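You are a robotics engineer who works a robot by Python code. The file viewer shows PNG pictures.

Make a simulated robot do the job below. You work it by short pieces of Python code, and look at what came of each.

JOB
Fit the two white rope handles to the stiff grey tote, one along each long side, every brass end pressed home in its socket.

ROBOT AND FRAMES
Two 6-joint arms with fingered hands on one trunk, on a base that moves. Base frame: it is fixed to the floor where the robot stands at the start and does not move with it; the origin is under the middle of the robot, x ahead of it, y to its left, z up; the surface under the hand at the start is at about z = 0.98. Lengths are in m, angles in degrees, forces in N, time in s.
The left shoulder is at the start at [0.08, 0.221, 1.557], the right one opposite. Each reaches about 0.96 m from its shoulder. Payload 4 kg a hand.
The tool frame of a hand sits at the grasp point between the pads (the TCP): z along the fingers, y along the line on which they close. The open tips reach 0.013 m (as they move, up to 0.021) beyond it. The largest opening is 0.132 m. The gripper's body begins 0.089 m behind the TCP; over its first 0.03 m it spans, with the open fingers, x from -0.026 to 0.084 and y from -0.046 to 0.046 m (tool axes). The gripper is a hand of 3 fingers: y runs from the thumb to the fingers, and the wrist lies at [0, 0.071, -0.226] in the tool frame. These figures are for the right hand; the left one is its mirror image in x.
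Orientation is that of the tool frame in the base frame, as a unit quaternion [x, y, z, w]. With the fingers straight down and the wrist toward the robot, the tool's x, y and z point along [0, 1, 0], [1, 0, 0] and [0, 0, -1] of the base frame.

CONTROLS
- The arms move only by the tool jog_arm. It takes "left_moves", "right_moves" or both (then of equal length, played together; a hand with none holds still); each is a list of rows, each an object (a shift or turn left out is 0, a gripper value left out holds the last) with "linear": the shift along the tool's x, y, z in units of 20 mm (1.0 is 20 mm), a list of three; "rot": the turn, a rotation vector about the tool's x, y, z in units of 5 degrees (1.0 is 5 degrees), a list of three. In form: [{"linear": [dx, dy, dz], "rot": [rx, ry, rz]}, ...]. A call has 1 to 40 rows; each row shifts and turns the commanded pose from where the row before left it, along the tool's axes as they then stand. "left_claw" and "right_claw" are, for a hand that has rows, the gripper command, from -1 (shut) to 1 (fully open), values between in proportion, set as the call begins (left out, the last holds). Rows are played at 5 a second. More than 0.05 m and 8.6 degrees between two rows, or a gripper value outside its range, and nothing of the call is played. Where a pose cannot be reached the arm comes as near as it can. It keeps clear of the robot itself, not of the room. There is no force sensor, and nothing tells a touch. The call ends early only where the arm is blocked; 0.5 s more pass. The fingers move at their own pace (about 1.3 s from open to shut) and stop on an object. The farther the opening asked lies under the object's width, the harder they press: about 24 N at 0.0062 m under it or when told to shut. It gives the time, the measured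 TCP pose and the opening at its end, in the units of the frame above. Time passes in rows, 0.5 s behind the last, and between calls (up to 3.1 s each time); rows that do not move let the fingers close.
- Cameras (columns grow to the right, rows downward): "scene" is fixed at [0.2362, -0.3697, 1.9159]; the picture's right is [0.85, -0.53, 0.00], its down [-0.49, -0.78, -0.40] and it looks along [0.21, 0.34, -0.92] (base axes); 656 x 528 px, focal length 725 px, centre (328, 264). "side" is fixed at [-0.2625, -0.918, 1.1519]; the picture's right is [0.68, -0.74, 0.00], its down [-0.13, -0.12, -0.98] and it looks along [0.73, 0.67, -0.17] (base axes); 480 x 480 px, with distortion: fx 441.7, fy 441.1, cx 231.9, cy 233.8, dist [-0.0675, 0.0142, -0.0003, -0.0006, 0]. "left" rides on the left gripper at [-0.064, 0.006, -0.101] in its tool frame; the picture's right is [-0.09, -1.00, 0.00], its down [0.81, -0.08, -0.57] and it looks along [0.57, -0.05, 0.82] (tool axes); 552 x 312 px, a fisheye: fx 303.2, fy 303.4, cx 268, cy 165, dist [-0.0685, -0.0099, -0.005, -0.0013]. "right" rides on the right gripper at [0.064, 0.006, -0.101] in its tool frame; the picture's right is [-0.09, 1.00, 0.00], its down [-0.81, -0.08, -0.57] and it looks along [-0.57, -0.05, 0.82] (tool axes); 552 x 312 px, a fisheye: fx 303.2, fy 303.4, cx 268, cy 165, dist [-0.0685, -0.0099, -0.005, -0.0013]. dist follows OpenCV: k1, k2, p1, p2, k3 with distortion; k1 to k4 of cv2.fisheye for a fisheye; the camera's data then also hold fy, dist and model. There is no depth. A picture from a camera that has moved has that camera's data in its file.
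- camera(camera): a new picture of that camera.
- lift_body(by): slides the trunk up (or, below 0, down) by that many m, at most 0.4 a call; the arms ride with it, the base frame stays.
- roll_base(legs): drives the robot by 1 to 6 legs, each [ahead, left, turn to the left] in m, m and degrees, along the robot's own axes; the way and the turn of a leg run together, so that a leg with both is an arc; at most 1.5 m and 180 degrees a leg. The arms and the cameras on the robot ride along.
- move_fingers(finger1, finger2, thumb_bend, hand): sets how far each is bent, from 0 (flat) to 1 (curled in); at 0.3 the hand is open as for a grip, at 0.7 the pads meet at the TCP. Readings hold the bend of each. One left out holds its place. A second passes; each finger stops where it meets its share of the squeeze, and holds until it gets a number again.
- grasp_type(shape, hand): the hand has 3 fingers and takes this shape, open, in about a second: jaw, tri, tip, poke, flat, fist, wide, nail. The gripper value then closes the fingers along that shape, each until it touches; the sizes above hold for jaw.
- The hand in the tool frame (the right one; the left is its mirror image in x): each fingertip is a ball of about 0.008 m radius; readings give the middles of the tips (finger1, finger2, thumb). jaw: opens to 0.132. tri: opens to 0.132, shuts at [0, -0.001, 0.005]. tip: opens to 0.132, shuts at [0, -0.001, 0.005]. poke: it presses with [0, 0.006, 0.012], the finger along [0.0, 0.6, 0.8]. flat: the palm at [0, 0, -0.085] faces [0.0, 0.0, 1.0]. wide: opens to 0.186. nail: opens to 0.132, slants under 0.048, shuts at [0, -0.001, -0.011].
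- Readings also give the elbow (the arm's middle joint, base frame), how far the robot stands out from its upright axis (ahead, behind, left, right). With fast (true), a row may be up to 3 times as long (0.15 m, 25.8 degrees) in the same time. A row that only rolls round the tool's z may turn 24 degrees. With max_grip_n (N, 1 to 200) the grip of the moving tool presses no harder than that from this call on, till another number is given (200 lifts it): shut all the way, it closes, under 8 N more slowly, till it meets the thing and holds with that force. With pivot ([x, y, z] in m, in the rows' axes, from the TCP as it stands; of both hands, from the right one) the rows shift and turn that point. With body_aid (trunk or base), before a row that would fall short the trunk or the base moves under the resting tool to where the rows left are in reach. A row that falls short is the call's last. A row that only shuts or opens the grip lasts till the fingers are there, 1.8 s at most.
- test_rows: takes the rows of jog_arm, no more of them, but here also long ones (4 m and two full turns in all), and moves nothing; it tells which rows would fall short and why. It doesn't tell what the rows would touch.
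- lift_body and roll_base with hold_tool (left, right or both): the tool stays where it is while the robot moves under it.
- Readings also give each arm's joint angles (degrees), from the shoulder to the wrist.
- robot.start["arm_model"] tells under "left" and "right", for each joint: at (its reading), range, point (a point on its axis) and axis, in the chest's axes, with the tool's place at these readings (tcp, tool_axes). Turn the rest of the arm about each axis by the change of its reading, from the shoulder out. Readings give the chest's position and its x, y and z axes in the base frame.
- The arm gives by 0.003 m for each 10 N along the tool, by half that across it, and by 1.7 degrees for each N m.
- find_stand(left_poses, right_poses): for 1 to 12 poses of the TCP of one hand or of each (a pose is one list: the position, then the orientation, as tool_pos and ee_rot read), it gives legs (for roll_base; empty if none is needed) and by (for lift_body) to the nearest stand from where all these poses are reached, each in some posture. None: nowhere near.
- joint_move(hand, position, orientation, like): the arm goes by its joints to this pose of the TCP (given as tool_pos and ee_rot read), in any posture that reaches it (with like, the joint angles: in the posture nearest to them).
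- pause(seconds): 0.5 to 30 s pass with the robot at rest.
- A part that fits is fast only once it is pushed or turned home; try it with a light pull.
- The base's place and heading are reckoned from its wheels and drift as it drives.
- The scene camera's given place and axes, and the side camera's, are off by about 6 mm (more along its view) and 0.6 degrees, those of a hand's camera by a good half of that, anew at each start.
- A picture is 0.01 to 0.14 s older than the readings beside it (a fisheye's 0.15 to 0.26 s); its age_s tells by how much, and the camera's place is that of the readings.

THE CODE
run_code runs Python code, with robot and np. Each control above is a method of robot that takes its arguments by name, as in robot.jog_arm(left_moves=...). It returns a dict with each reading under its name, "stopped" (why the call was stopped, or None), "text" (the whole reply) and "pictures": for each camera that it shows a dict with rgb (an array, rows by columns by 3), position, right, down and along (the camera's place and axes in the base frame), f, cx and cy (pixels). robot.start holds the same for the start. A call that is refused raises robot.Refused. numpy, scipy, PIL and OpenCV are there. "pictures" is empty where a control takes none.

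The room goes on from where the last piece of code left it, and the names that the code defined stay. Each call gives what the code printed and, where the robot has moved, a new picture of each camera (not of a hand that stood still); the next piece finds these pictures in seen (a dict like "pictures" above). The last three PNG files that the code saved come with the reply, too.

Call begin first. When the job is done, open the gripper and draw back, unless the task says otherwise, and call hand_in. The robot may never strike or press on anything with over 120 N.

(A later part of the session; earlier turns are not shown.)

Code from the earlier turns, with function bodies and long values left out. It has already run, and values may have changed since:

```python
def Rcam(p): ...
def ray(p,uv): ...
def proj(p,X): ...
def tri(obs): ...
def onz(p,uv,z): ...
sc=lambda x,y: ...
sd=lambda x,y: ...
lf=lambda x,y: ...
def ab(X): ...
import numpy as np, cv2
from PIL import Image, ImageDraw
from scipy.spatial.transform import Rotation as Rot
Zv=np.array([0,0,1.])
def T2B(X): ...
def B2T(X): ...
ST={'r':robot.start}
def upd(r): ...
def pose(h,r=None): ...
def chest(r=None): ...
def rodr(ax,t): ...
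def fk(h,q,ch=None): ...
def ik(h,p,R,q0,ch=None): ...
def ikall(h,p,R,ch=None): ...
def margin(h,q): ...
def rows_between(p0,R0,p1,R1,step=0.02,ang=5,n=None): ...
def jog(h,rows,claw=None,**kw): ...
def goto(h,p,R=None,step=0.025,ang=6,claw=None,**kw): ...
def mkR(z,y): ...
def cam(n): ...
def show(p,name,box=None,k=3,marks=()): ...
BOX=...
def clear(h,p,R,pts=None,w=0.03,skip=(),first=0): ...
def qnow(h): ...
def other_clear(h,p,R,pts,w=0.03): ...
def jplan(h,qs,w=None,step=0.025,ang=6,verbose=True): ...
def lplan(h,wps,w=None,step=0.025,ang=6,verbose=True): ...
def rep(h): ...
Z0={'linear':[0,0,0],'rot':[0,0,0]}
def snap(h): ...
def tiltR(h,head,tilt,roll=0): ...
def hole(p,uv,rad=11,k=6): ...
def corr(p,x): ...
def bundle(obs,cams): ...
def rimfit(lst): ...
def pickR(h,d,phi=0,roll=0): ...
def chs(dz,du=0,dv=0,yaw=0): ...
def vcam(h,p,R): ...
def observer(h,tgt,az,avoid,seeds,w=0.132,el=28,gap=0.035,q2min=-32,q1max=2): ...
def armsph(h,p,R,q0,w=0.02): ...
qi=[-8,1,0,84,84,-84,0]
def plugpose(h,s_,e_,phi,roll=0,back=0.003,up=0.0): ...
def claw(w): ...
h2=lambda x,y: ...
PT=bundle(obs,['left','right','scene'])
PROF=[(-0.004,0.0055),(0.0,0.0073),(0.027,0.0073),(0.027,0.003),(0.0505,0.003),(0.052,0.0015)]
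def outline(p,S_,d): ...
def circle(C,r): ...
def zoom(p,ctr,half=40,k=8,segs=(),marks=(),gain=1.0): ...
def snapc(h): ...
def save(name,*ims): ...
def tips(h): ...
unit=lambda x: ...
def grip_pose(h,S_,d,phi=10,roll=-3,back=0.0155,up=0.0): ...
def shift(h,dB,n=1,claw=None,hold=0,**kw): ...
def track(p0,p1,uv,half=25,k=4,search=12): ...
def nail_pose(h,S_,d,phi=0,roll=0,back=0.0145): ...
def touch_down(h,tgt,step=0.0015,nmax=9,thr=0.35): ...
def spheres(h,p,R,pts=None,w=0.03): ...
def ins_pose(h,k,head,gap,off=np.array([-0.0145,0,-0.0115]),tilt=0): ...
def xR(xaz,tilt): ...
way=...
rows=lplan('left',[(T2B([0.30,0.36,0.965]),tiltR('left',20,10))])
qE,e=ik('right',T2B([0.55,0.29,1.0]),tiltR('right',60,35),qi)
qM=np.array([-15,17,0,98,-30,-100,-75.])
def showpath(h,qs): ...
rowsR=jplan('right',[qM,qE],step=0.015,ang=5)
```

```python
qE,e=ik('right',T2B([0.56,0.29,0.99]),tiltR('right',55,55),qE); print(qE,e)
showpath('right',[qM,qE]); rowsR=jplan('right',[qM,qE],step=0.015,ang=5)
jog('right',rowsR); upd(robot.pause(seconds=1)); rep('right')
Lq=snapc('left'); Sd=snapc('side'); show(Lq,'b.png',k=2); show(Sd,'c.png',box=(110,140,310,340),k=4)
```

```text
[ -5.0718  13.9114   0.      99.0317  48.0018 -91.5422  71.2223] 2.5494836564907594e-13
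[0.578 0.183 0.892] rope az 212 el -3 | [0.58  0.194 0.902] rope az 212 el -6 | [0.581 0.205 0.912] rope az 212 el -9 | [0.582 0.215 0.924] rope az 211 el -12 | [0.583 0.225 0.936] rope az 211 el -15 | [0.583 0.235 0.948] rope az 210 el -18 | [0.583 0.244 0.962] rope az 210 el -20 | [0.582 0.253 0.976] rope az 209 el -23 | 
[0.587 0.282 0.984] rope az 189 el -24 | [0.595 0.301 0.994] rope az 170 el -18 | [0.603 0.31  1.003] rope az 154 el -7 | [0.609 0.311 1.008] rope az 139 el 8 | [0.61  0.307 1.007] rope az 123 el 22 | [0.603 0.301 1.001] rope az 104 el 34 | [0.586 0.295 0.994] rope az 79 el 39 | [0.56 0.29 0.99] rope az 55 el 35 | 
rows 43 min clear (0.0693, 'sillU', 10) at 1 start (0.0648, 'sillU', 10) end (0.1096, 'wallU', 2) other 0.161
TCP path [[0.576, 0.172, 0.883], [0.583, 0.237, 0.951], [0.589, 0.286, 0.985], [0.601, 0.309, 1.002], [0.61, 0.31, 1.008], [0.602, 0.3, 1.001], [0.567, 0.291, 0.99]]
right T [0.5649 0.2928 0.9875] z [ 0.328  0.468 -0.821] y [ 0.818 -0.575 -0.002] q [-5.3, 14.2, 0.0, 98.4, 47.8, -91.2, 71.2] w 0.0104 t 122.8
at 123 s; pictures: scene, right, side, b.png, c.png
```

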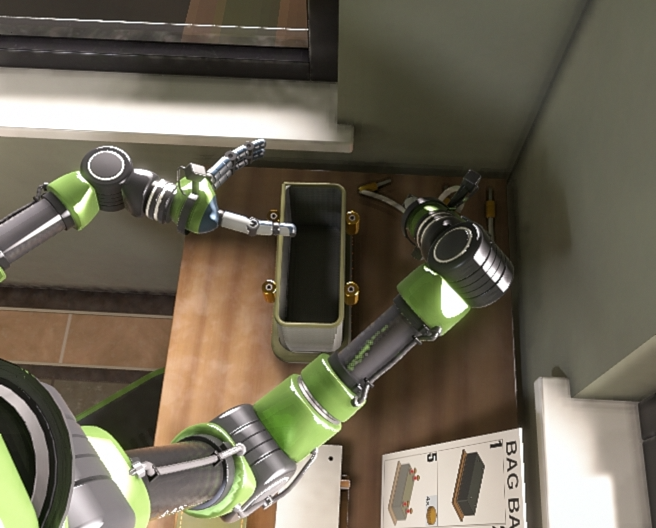

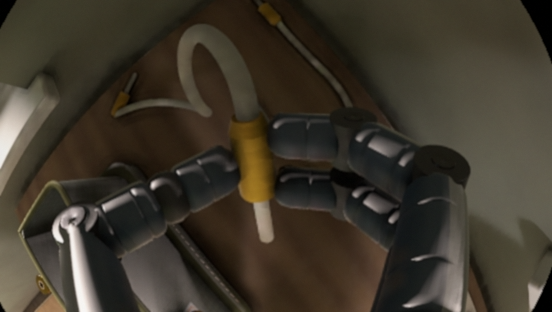

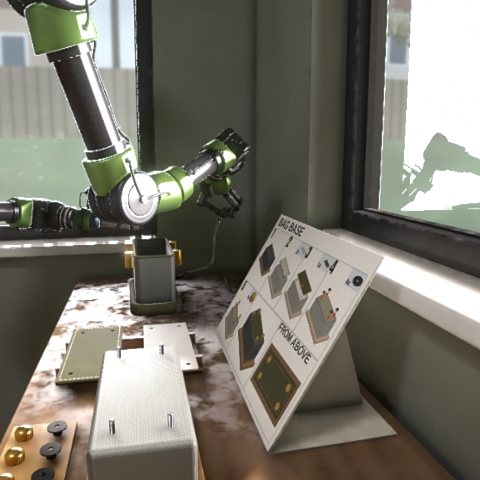

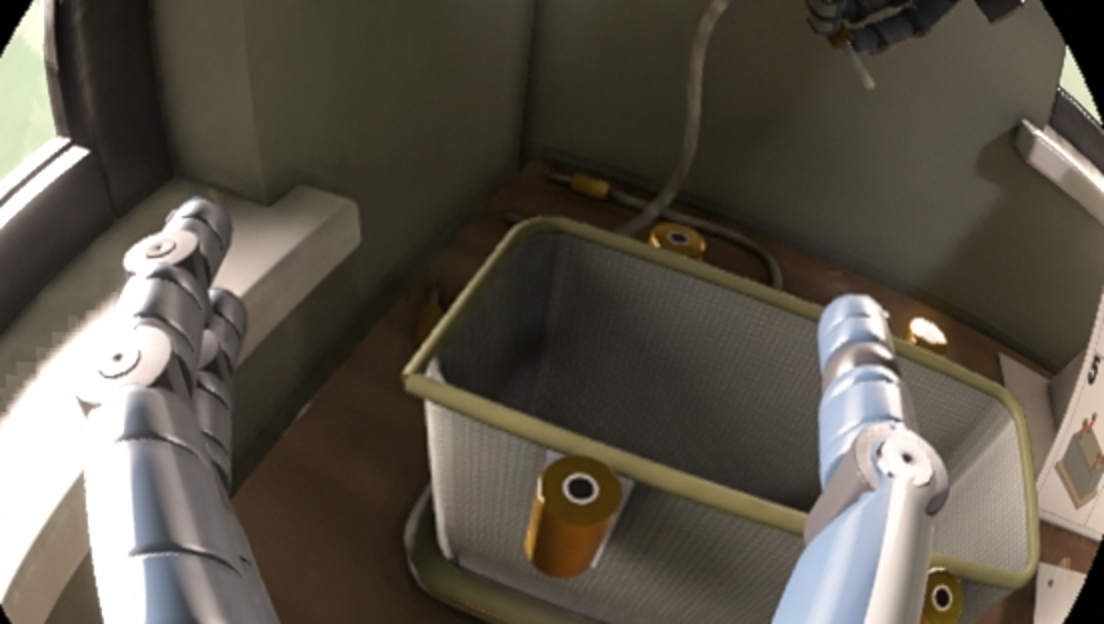

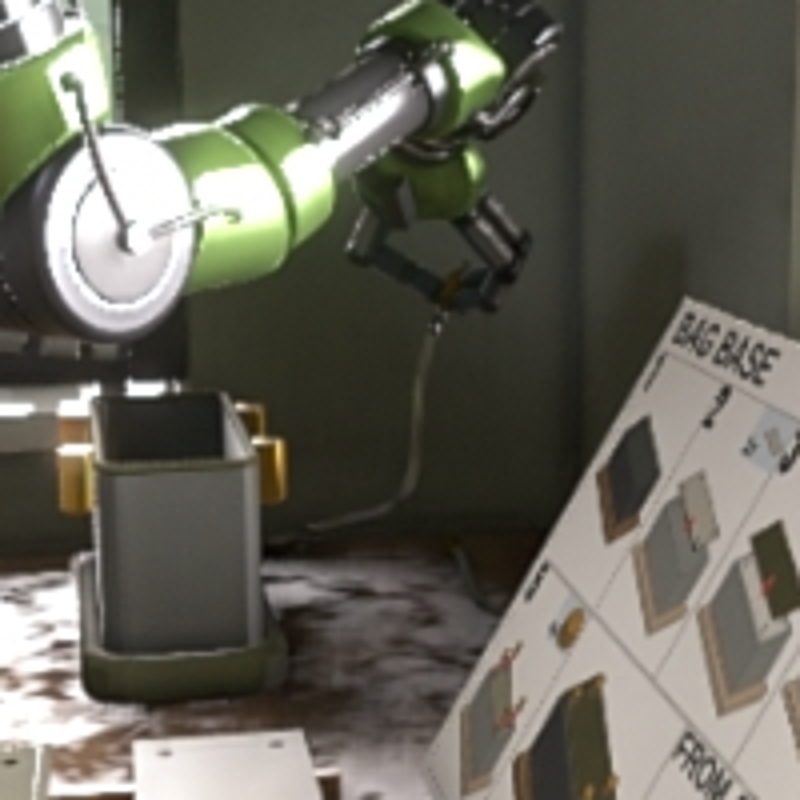

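```python
Rq=snapc('right'); Sc=snapc('scene')
save('a.png',zoom(Rq,(180,85),85,5,gain=1.6)[0],zoom(Sc,(420,230),85,5,gain=1.5)[0])
```

```text
at 123 s; pictures: a.png
```

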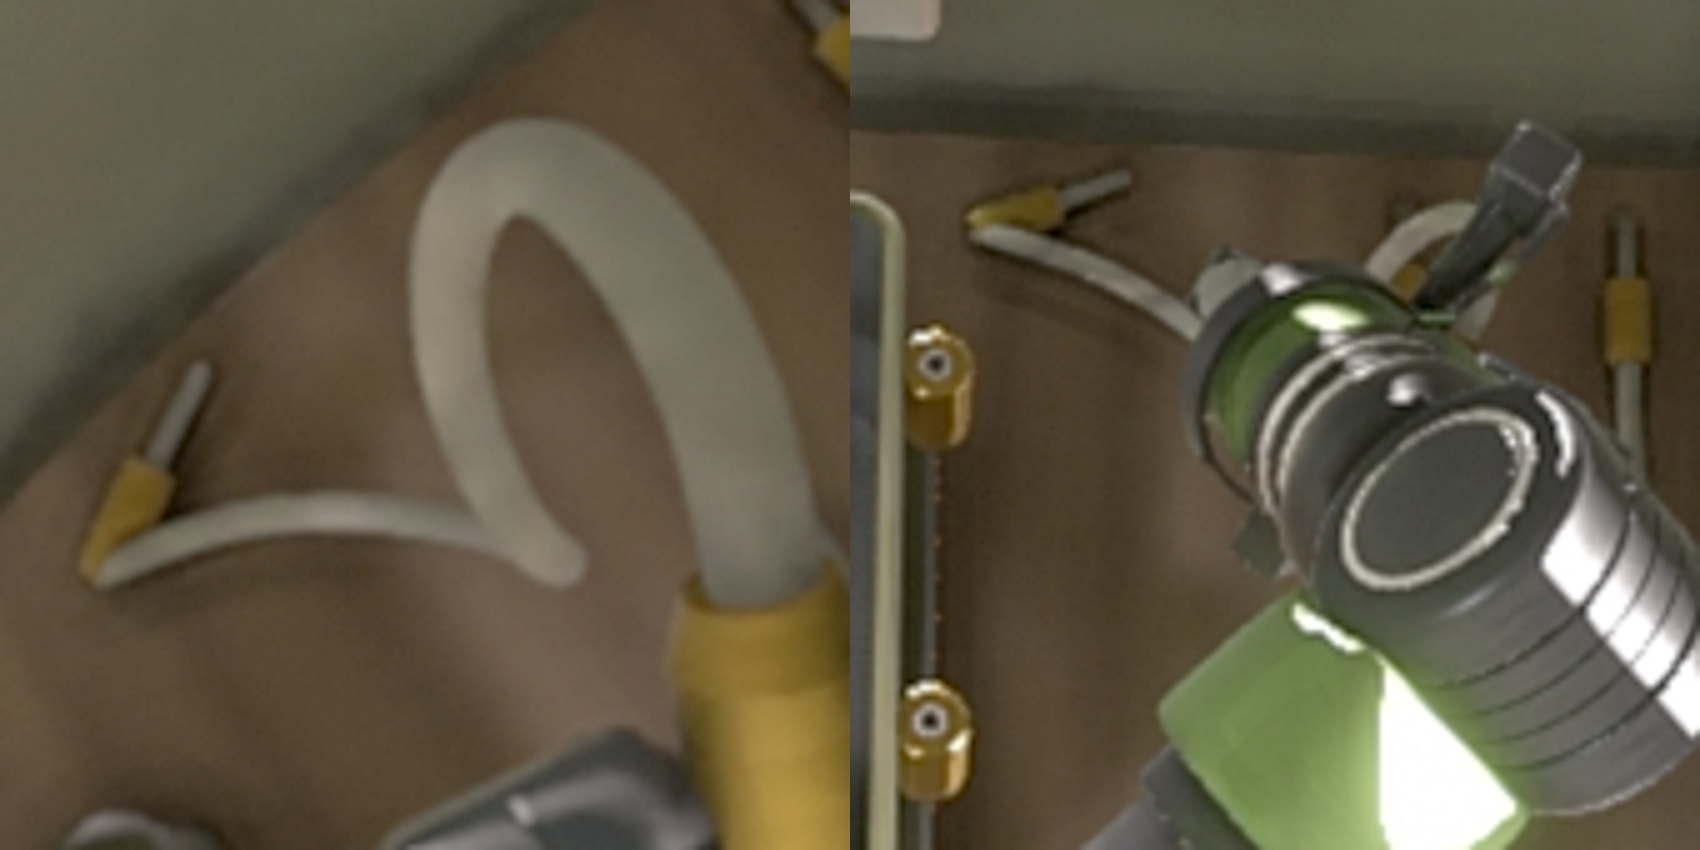

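```python
way=[(T2B([0.55,0.24,1.10]),xR(65,45)),(T2B([0.52,0.22,1.20]),xR(80,20)),(T2B([0.50,0.22,1.21]),xR(90,3))]
rowsR=lplan('right',way,step=0.012,ang=4); t=robot.test_rows(right_moves=rowsR[:40])['text'].split('\n')[0]; print(t)
if t.startswith('every'):
    jog('right',rowsR); upd(robot.pause(seconds=2)); rep('right')
    Lq=snapc('left'); Sd=snapc('side'); show(Lq,'b.png',k=2); show(Sd,'c.png',box=(110,90,330,340),k=4)
```

```text
rows 25 ikerr 0.0 maxdq 3.6 margin 6.4 clear (0.1047, 'wallU', 18) at 24 other 0.169 qend [  14.   10.    0.  113.  100. -109.   36.]
every row is in reach
right T [0.5008 0.2191 1.2099] z [-0.006  0.998 -0.056] y [1.    0.006 0.002] q [13.9, 9.5, 0.0, 114.0, 99.7, -108.8, 36.5] w 0.0105 t 130.5
at 131 s; pictures: scene, right, side, b.png, c.png
```

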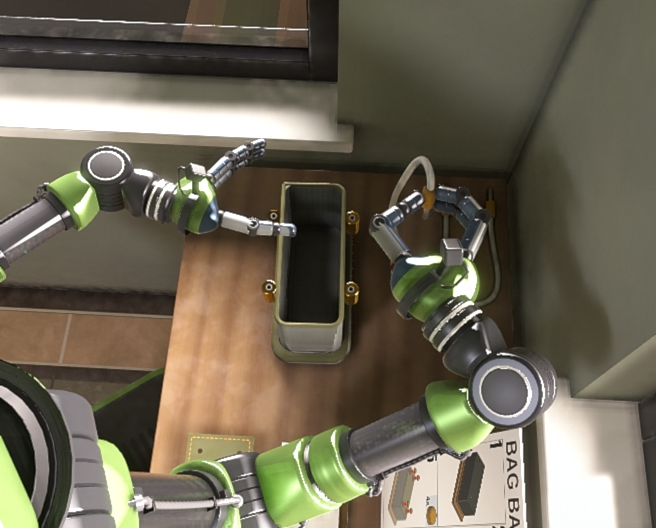

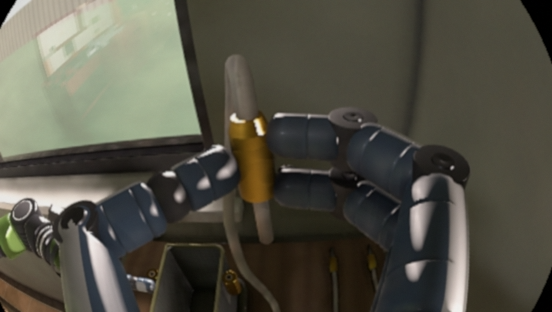

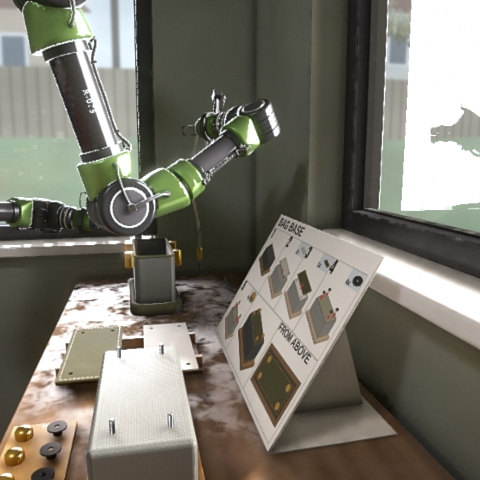

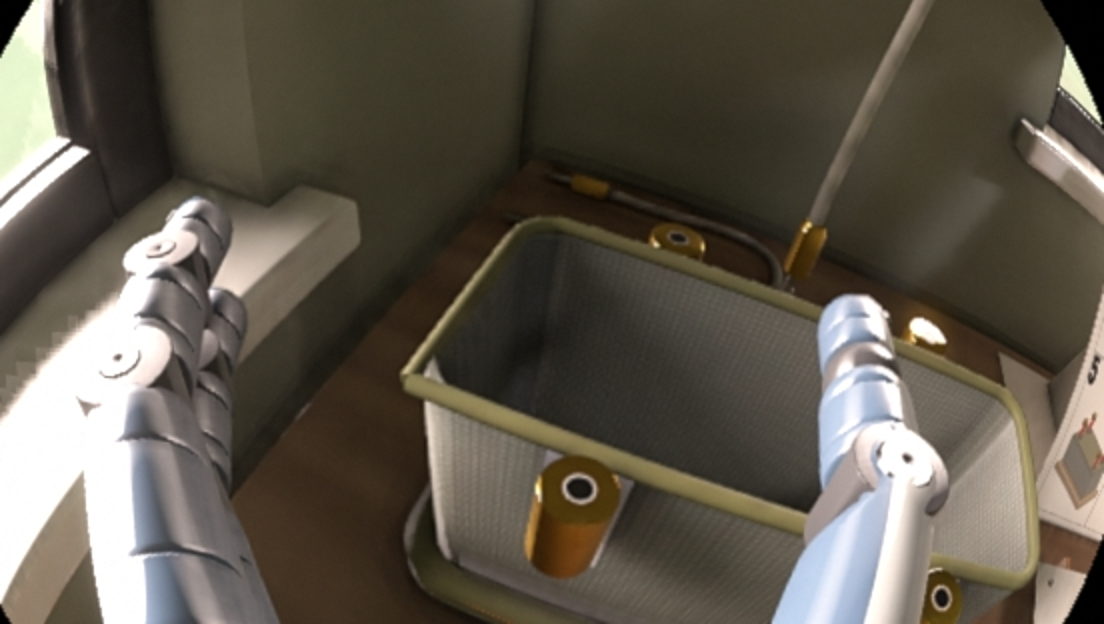

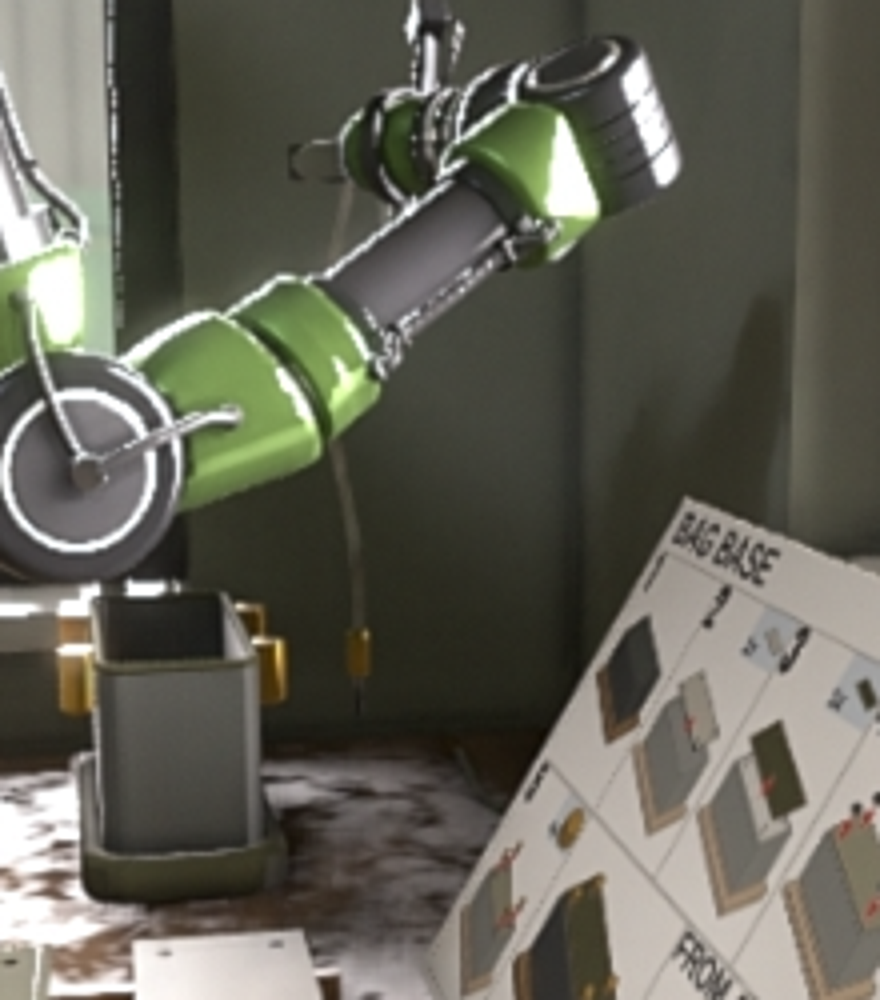

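```python
X,e=tri([(Lq,h2(806,250)),(Sd,(110+359/4-.5,90+652/4-.5))]); print('hanging barrel',B2T(X),e, 'offset',B2T(X-pose('right')[0]))
way=[(T2B([0.53,0.15,1.16]),xR(62,5)),(T2B([0.535,0.14,1.125]),xR(60,5)),(T2B([0.52,0.19,1.06]),xR(60,5)),(T2B([0.49,0.26,1.01]),xR(65,5))]
rowsR=lplan('right',way,step=0.010,ang=3); t=robot.test_rows(right_moves=rowsR[:40])['text'].split('\n')[0]; print(t)
if t.startswith('every'):
    jog('right',rowsR); upd(robot.pause(seconds=1)); rep('right')
    Lq=snapc('left'); Sd=snapc('side'); show(Lq,'b.png',k=2); show(Sd,'c.png',box=(110,140,330,340),k=4)
```

```text
hanging barrel [0.4912 0.2725 0.8864] [0.0003 0.0003] offset [-0.0096  0.0535 -0.3235]
rows 33 ikerr 0.0 maxdq 1.9 margin 7.3 clear (0.0507, 'sign3', 18) at 32 other 0.09 qend [  2.  -9.   0. 101.  85. -74.   7.]
every row is in reach
right T [0.4907 0.2607 1.0094] z [ 0.429  0.899 -0.089] y [ 0.903 -0.431 -0.003] q [1.3, -9.9, 0.0, 102.0, 85.4, -72.9, 6.7] w 0.0105 t 139.1
at 139 s; pictures: scene, right, side, b.png, c.png
```

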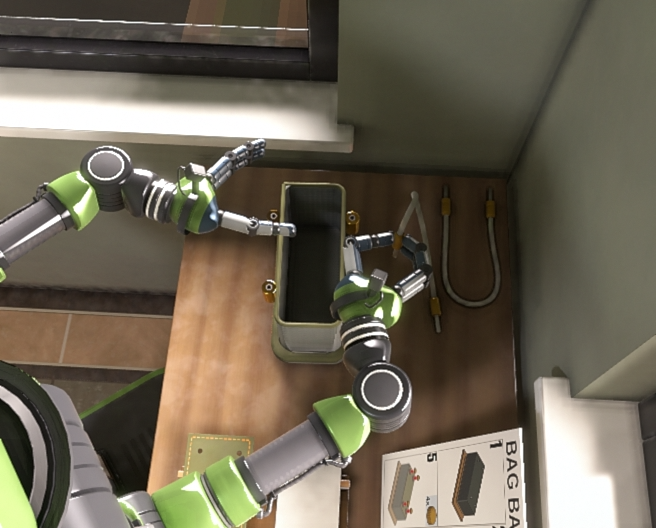

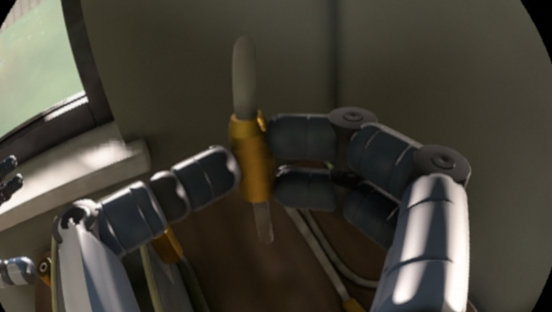

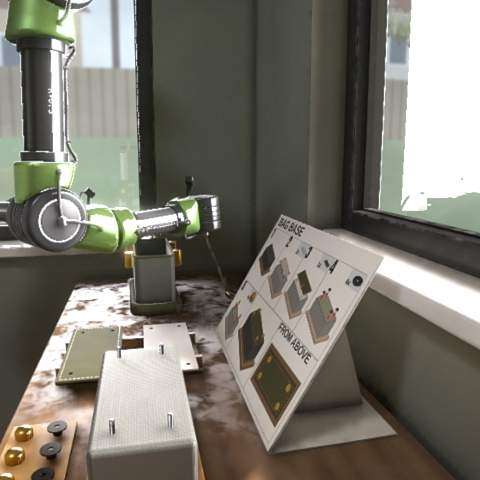

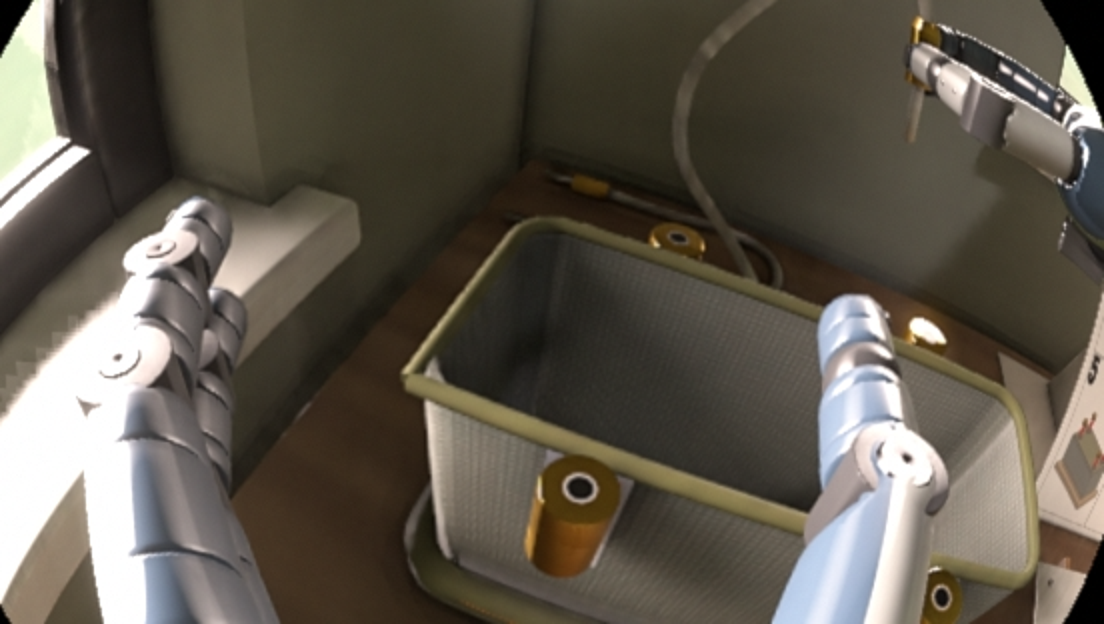

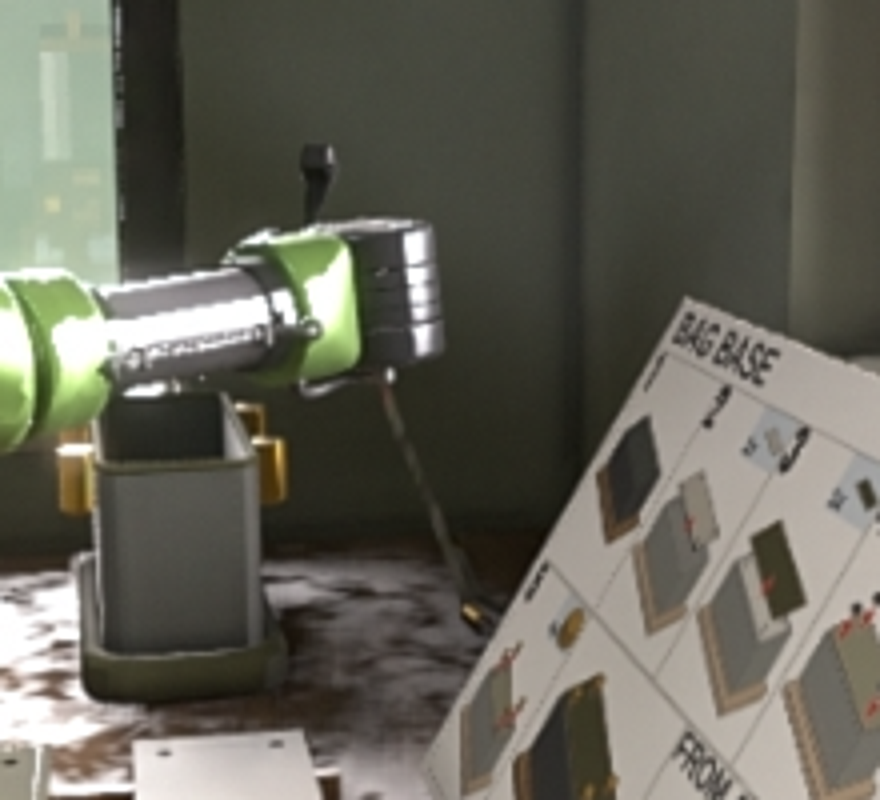

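```python
pH,RH=ins_pose('right','W2',108,0.055)
way=[(T2B([0.455,0.32,0.995]),xR(85,2)),(pH,RH)]
rowsR=lplan('right',way,step=0.010,ang=3); t=robot.test_rows(right_moves=rowsR[:40])['text'].split('\n')[0]; print(t)
if t.startswith('every'):
    jog('right',rowsR); upd(robot.pause(seconds=1)); rep('right')
    Lq=snapc('left'); Rq=snapc('right')
    p,R=pose('right'); S_=p+R@np.array([-0.0145,0,-0.0115]); d_=-R[:,0]
    zl=zoom(Lq,S_+0.015*d_,55,8,outline(Lq,S_,d_)+[circle(PT['W2'],0.0033)],gain=1.4); zr=zoom(Rq,S_+0.008*d_,110,4,outline(Rq,S_,d_)+[circle(PT['W2'],0.0033)],gain=1.4)
    save('a.png',zl[0],zr[0]); show(Lq,'b.png',k=2)
```

```text
rows 16 ikerr 0.0 maxdq 3.5 margin 6.2 clear (0.0343, 'sign3', 18) at 4 other 0.033 qend [  -6.   17.    0.   62.   86. -109.  -12.]
every row is in reach
right T [0.4189 0.3489 0.9811] z [-0.31   0.951 -0.002] y [0.951 0.31  0.   ] q [-5.7, 16.3, 0.0, 63.4, 86.4, -108.9, -10.8] w 0.0105 t 143.7
at 144 s; pictures: scene, right, side, a.png, b.png
```

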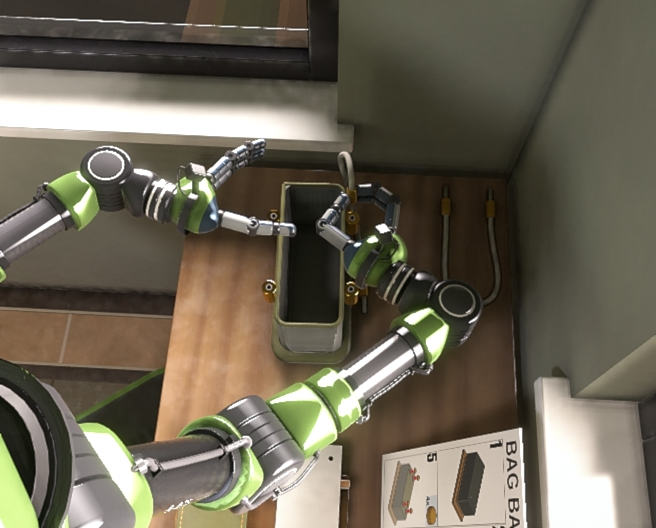

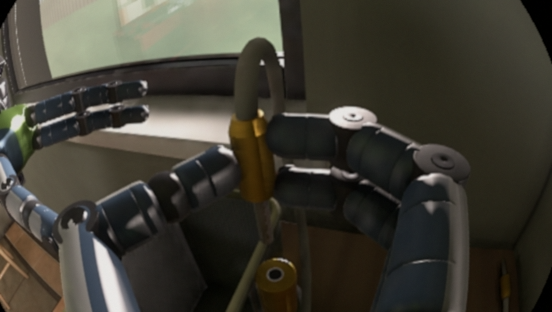

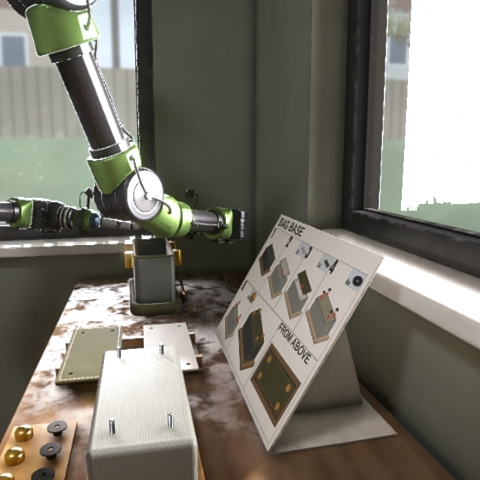

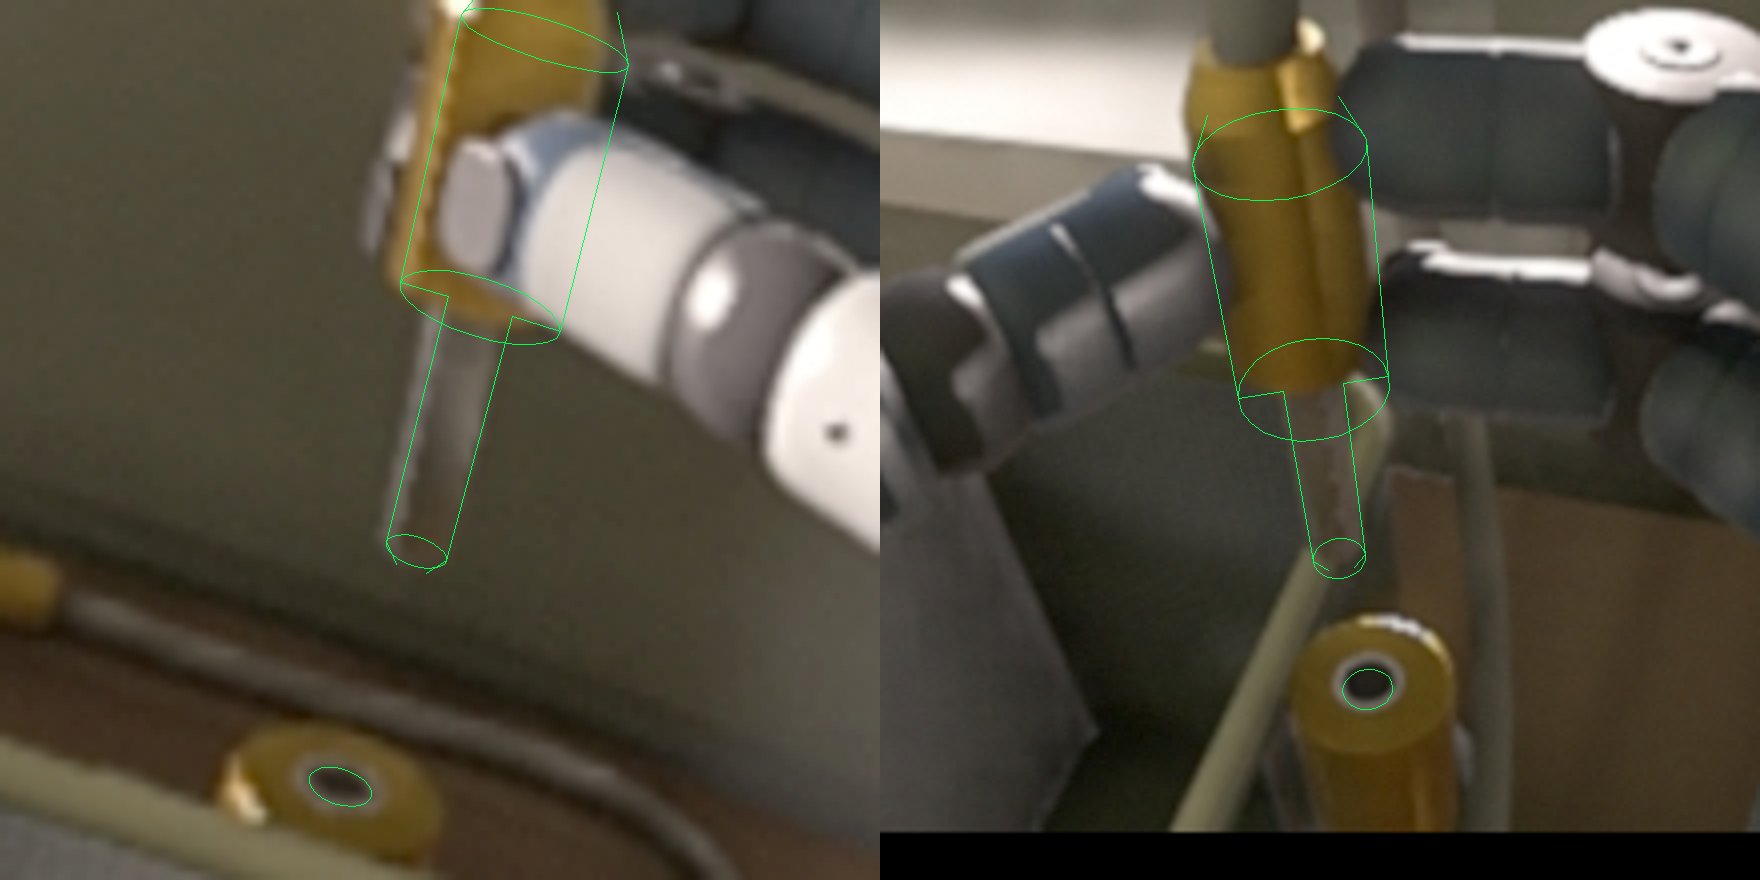

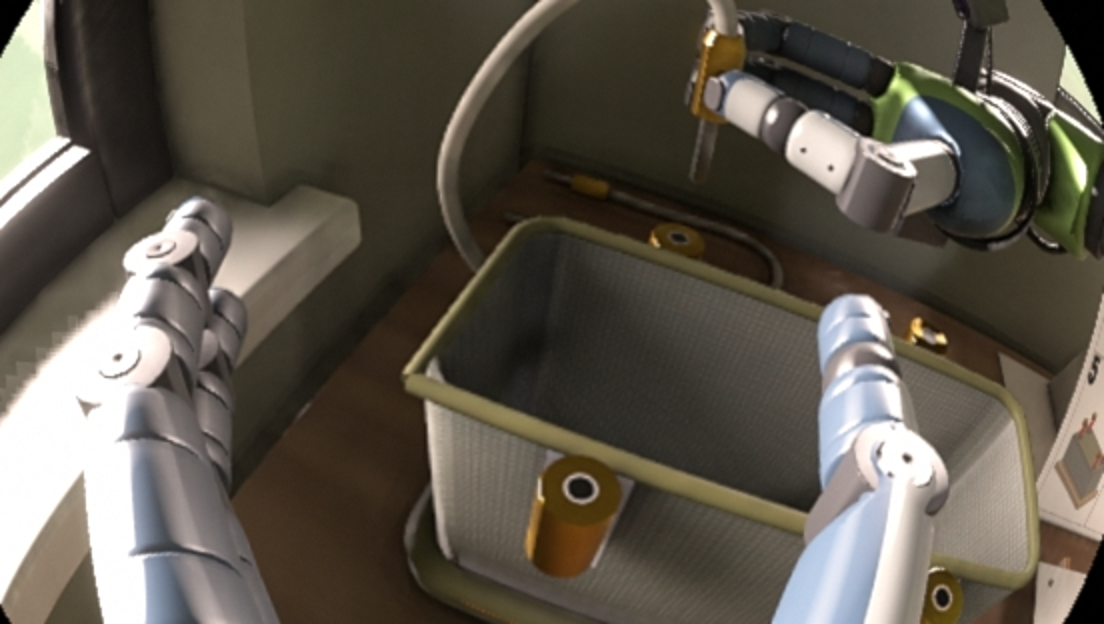

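```python
def avgsnap(h,n=3):
    ps=[snapc(h) for _ in range(n)]; q=dict(ps[-1]); q['rgb']=np.mean([p['rgb'] for p in ps],0).astype(np.uint8); return q
def zoomc(p,ctr,half,k,segs=(),marks=(),lo=1,hi=90,grid=True):
    uv=proj(p,ctr) if len(ctr)==3 else np.array(ctr); hx,hy=half if hasattr(half,'__len__') else (half,half)
    x0,y0=int(uv[0]-hx),int(uv[1]-hy)
    im=np.array(Image.fromarray(p['rgb']).crop((x0,y0,x0+2*hx,y0+2*hy)).resize((2*hx*k,2*hy*k),Image.BICUBIC)).astype(float)
    l,u=np.percentile(im[im>0],[lo,hi]); im=(255*np.clip((im-l)/(u-l),0,1)**0.8).astype(np.uint8)
    im=Image.fromarray(im); d=ImageDraw.Draw(im); f=lambda X:tuple((proj(p,X)+0.5-[x0,y0])*k)
    for sg in segs: d.line([f(X) for X in sg],fill=(0,255,80))
    for m in marks:
        x,y=f(m); d.line((x-6,y,x+6,y),fill=(255,0,0)); d.line((x,y-6,x,y+6),fill=(255,0,0))
    return np.array(im),(lambda x,y:np.array([x0+x/k-0.5,y0+y/k-0.5]))
Lq=avgsnap('left'); Rq=avgsnap('right')
zl=zoomc(Lq,S_+0.003*d_,(35,50),10,hi=85); zr=zoomc(Rq,(258,180),(50,83),6,hi=85)
save('a.png',zl[0],zr[0])
```

```text
at 144 s; pictures: a.png
```

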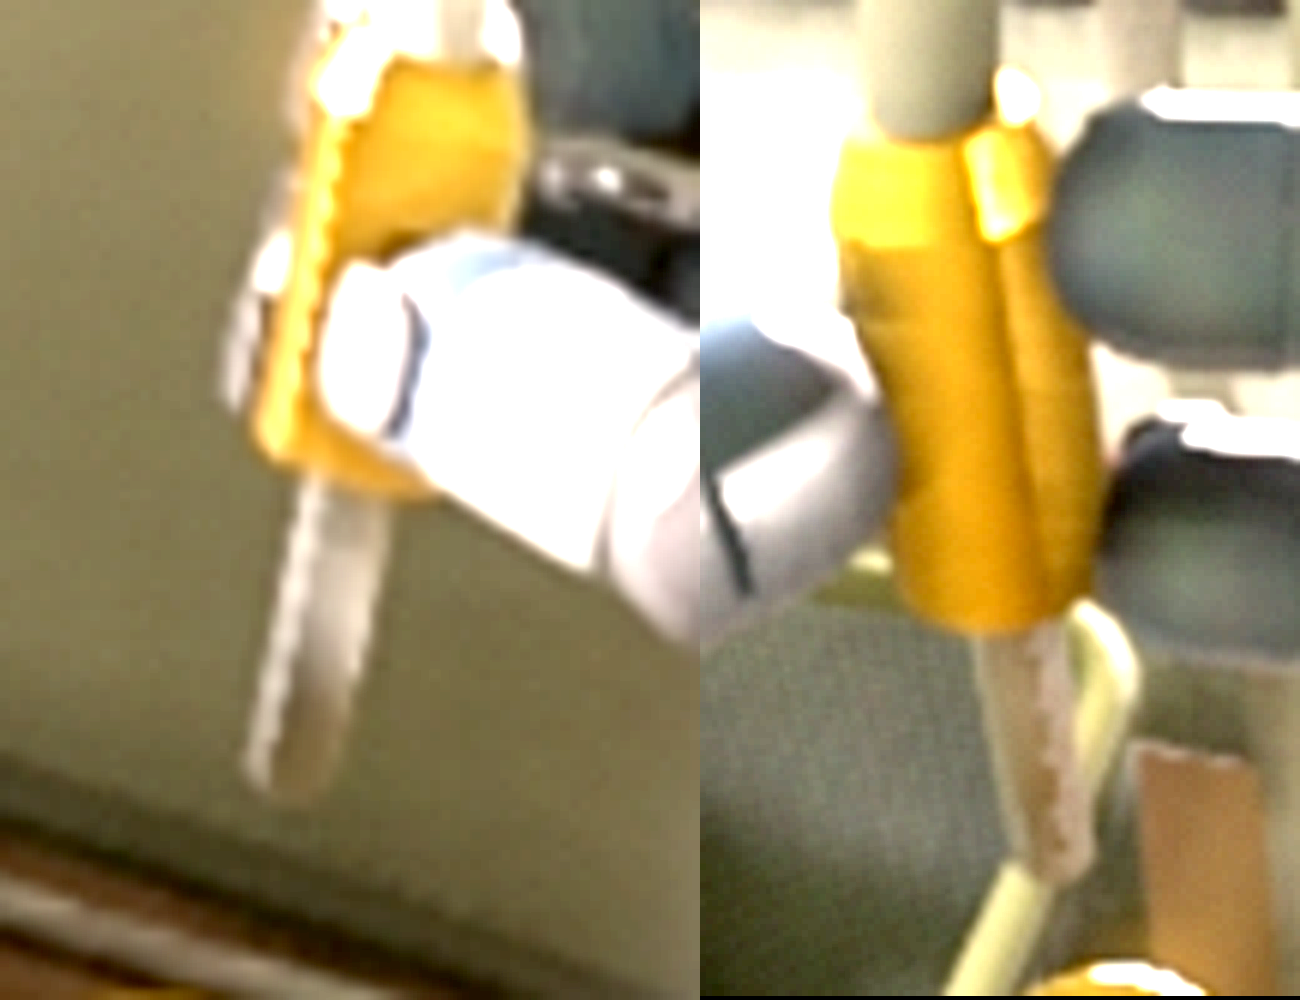

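```python
def plane_of(p,uvs):
    D=np.array([ray(p,uv)[1] for uv in uvs]); return np.linalg.svd(D)[2][-1]
def fitaxis(views):
    n=[plane_of(p,uvs) for p,uvs in views]; d=unit(np.cross(n[0],n[1])); return d if d[2]<0 else -d
dax=fitaxis([(Lq,[zl[1](415,180),zl[1](340,520),zl[1](291,760)]),(Rq,[zr[1](246,200),zr[1](296,560),zr[1](324,660),zr[1](352,830)])])
TIP,e=tri([(Lq,zl[1](287,780)),(Rq,zr[1](356,855))])
p,R=pose('right')
print('axis T',B2T(dax),'tool',R.T@dax,'tip',B2T(TIP),e,'tool',R.T@(TIP-p))
hl,_=hole(Lq,proj(Lq,PT['W2'])); hr,sz=hole(Rq,proj(Rq,PT['W2'])+[0,-1.5]); H,e=tri([(Lq,hl),(Rq,hr)]); print('hole',B2T(H),e,B2T(H-TIP),sz)
PROF[:]=[(-0.0045,0.0055),(0.0,0.0072),(0.027,0.0072),(0.027,0.003),(0.0545,0.003),(0.056,0.002)]
S_=TIP-dax*0.029
zl2=zoomc(Lq,S_+0.003*d_,(35,50),10,outline(Lq,S_,dax),hi=92); zr2=zoomc(Rq,(258,180),(50,83),6,outline(Rq,S_,dax),hi=92)
save('a.png',zl2[0],zr2[0])
```

```text
axis T [ 0.0304 -0.031  -0.9991] tool [-0.9991  0.0191 -0.0369] tip [0.4217 0.3387 0.9409] [0.0007 0.0007] tool [-0.0403 -0.0005 -0.0105]
hole [0.4231 0.3392 0.9118] [0.0004 0.0004] [ 0.0014  0.0005 -0.0291] (9.774811426798502, 12.473957061767578)
at 144 s; pictures: a.png
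```

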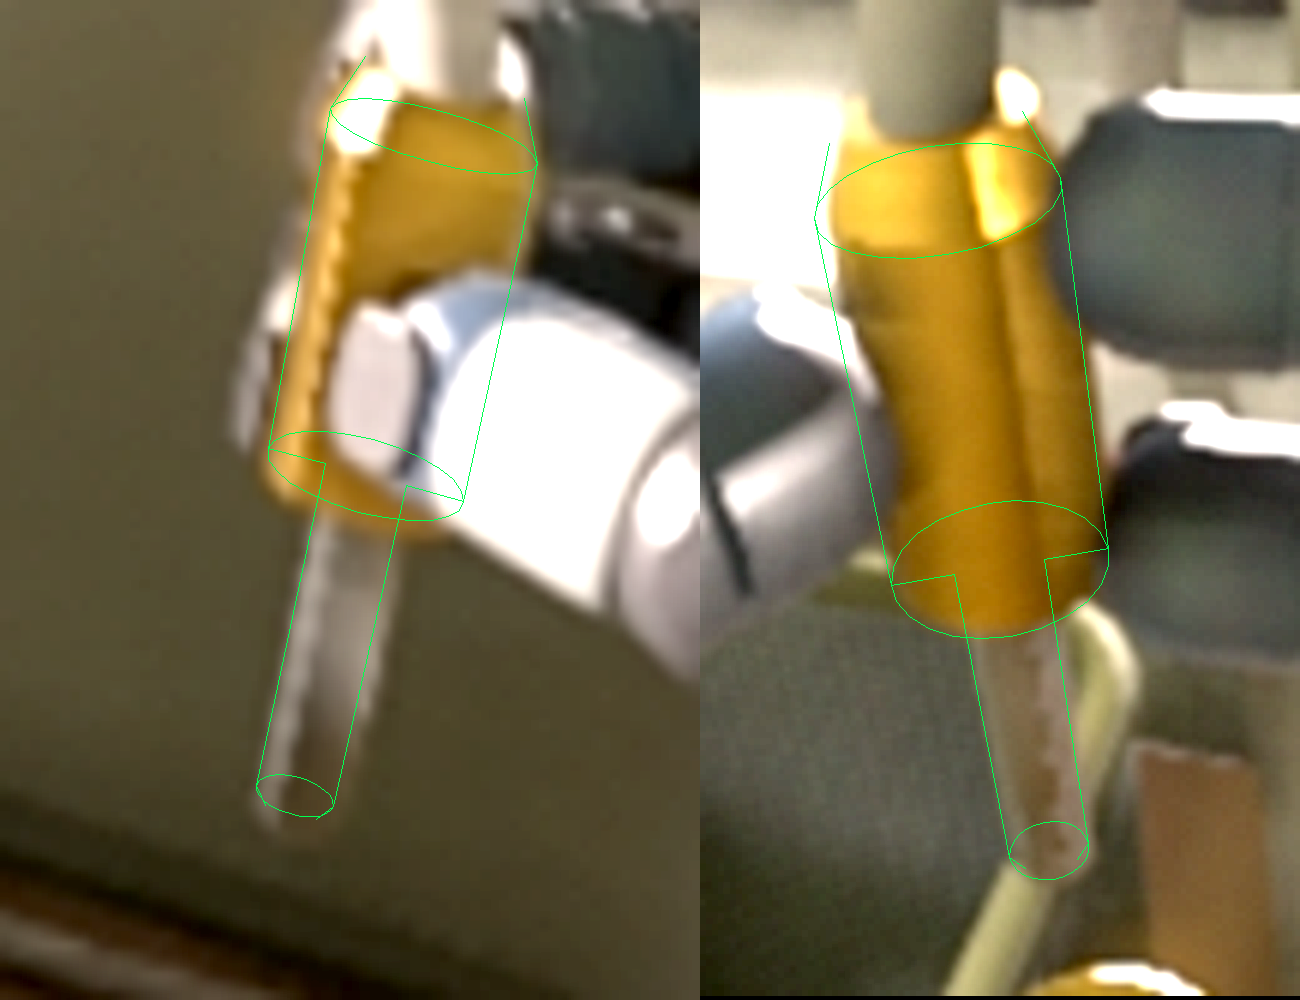

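```python
def move_about(h,piv,dB,rotB,n=3,hold=2,**kw):
    "turn by rotB (base rotvec) about piv and shift by dB"
    p,R=pose(h); Q=Rot.from_rotvec(rotB).as_matrix()
    p1=piv+dB+Q@(p-piv)
    return jog(h,rows_between(p,R,p1,Q@R,n=n)+[Z0]*hold,**kw)
tipT=R.T@(TIP-p); axT=R.T@dax; tipR=zr[1](356,855); tipL0=zl[1](287,780); L0=Lq; R0=Rq
rv=np.cross(dax,-Zv)*0.8
move_about('right',TIP,H-TIP+[0,0,0.005],rv,n=5,hold=3); rep('right')
def lateral(p,tipuv,holeuv,Hx,ax=-Zv):
    o,dt=ray(p,tipuv); _,dh=ray(p,holeuv); n=unit(np.cross(dt,ax)); rng=np.linalg.norm(Hx-o)
    return n,(dh*rng)@n
def offs(items,Hx):
    N=[];e=[]
    for p,t,hh in items:
        n,x=lateral(p,t,hh,Hx); N.append(n[:2]); e.append(x)
    d=np.linalg.solve(np.array(N),np.array(e)); print('lateral errs mm',np.round(np.array(e)*1000,2),'move T mm',(B2T(np.r_[d,0])*1000).round(2))
    return np.r_[d,0]
Lq=avgsnap('left'); Rq=avgsnap('right')
p,R=pose('right'); TIPn=p+R@tipT
zl=zoomc(Lq,TIPn-[0,0,-0.005],(28,40),12,hi=92,marks=[TIPn,H]); zr=zoomc(Rq,tipR,(35,48),10,hi=92,marks=[TIPn,H])
save('a.png',zl[0],zr[0])
```

```text
right T [0.4214 0.3466 0.9578] z [-0.312  0.95   0.028] y [ 0.95   0.312 -0.014] q [-5.5, 18.7, 0.0, 54.3, 85.9, -109.0, -18.0] w 0.0105 t 146.0
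  ! right joints allow a turn about the tool's z of: [180.0, -160.0]
at 146 s; pictures: scene, right, side, a.png
```

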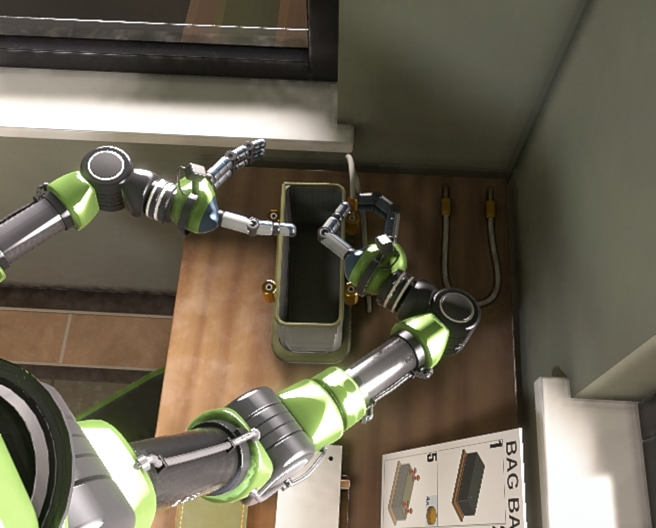

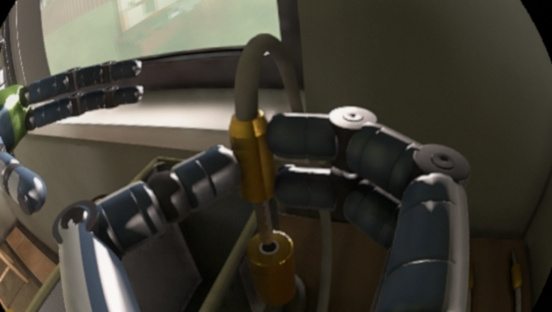

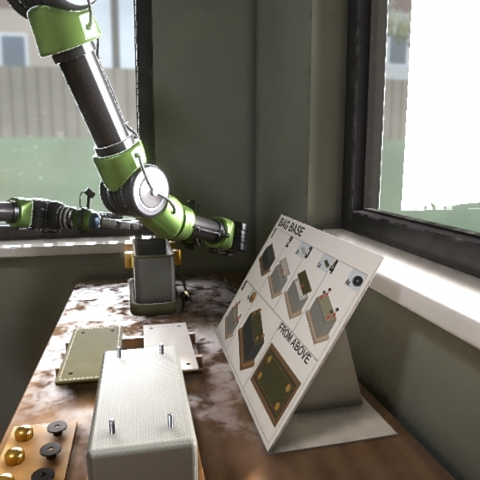

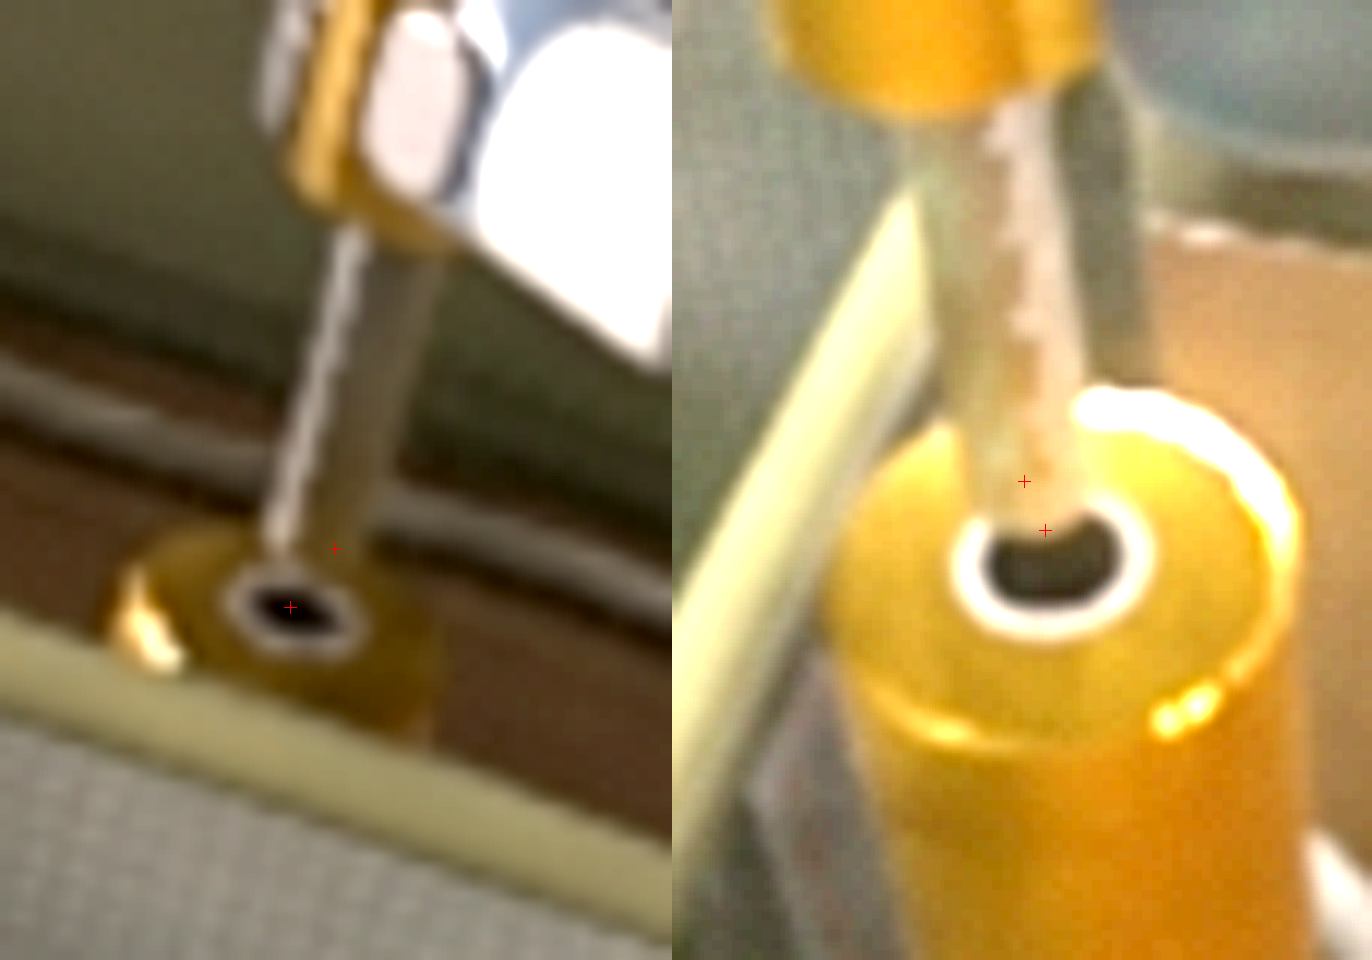

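```python
dd=offs([(Lq,zl[1](320,520),zl[1](296,611)),(Rq,zr[1](357,470),zr[1](381,560))],H)
shift('right',dd+[0,0,-0.001],1,hold=1)
def look(n=1):
    Lq=avgsnap('left',n); Rq=avgsnap('right',n)
    return Lq,Rq,np.vstack([zoomc(Lq,H+[0,0,0.02],(28,40),6,hi=95)[0],zoomc(Rq,(262,205),(42,75),4,hi=95)[0]])
ims=[look()[2]]
for i in range(3):
    shift('right',[0,0,-0.003],2,hold=1); ims.append(look()[2]); print(B2T(pose('right')[0]),ST['r']['right_grip_width'])
save('a.png',*ims)
```

```text
lateral errs mm [-0.13 -0.42] move T mm [ 0.52 -0.13  0.  ]
[0.4216 0.3489 0.9542] 0.0105
[0.4209 0.3481 0.9499] 0.0106
[0.4214 0.3484 0.947 ] 0.0105
at 150 s; pictures: scene, right, side, a.png
```

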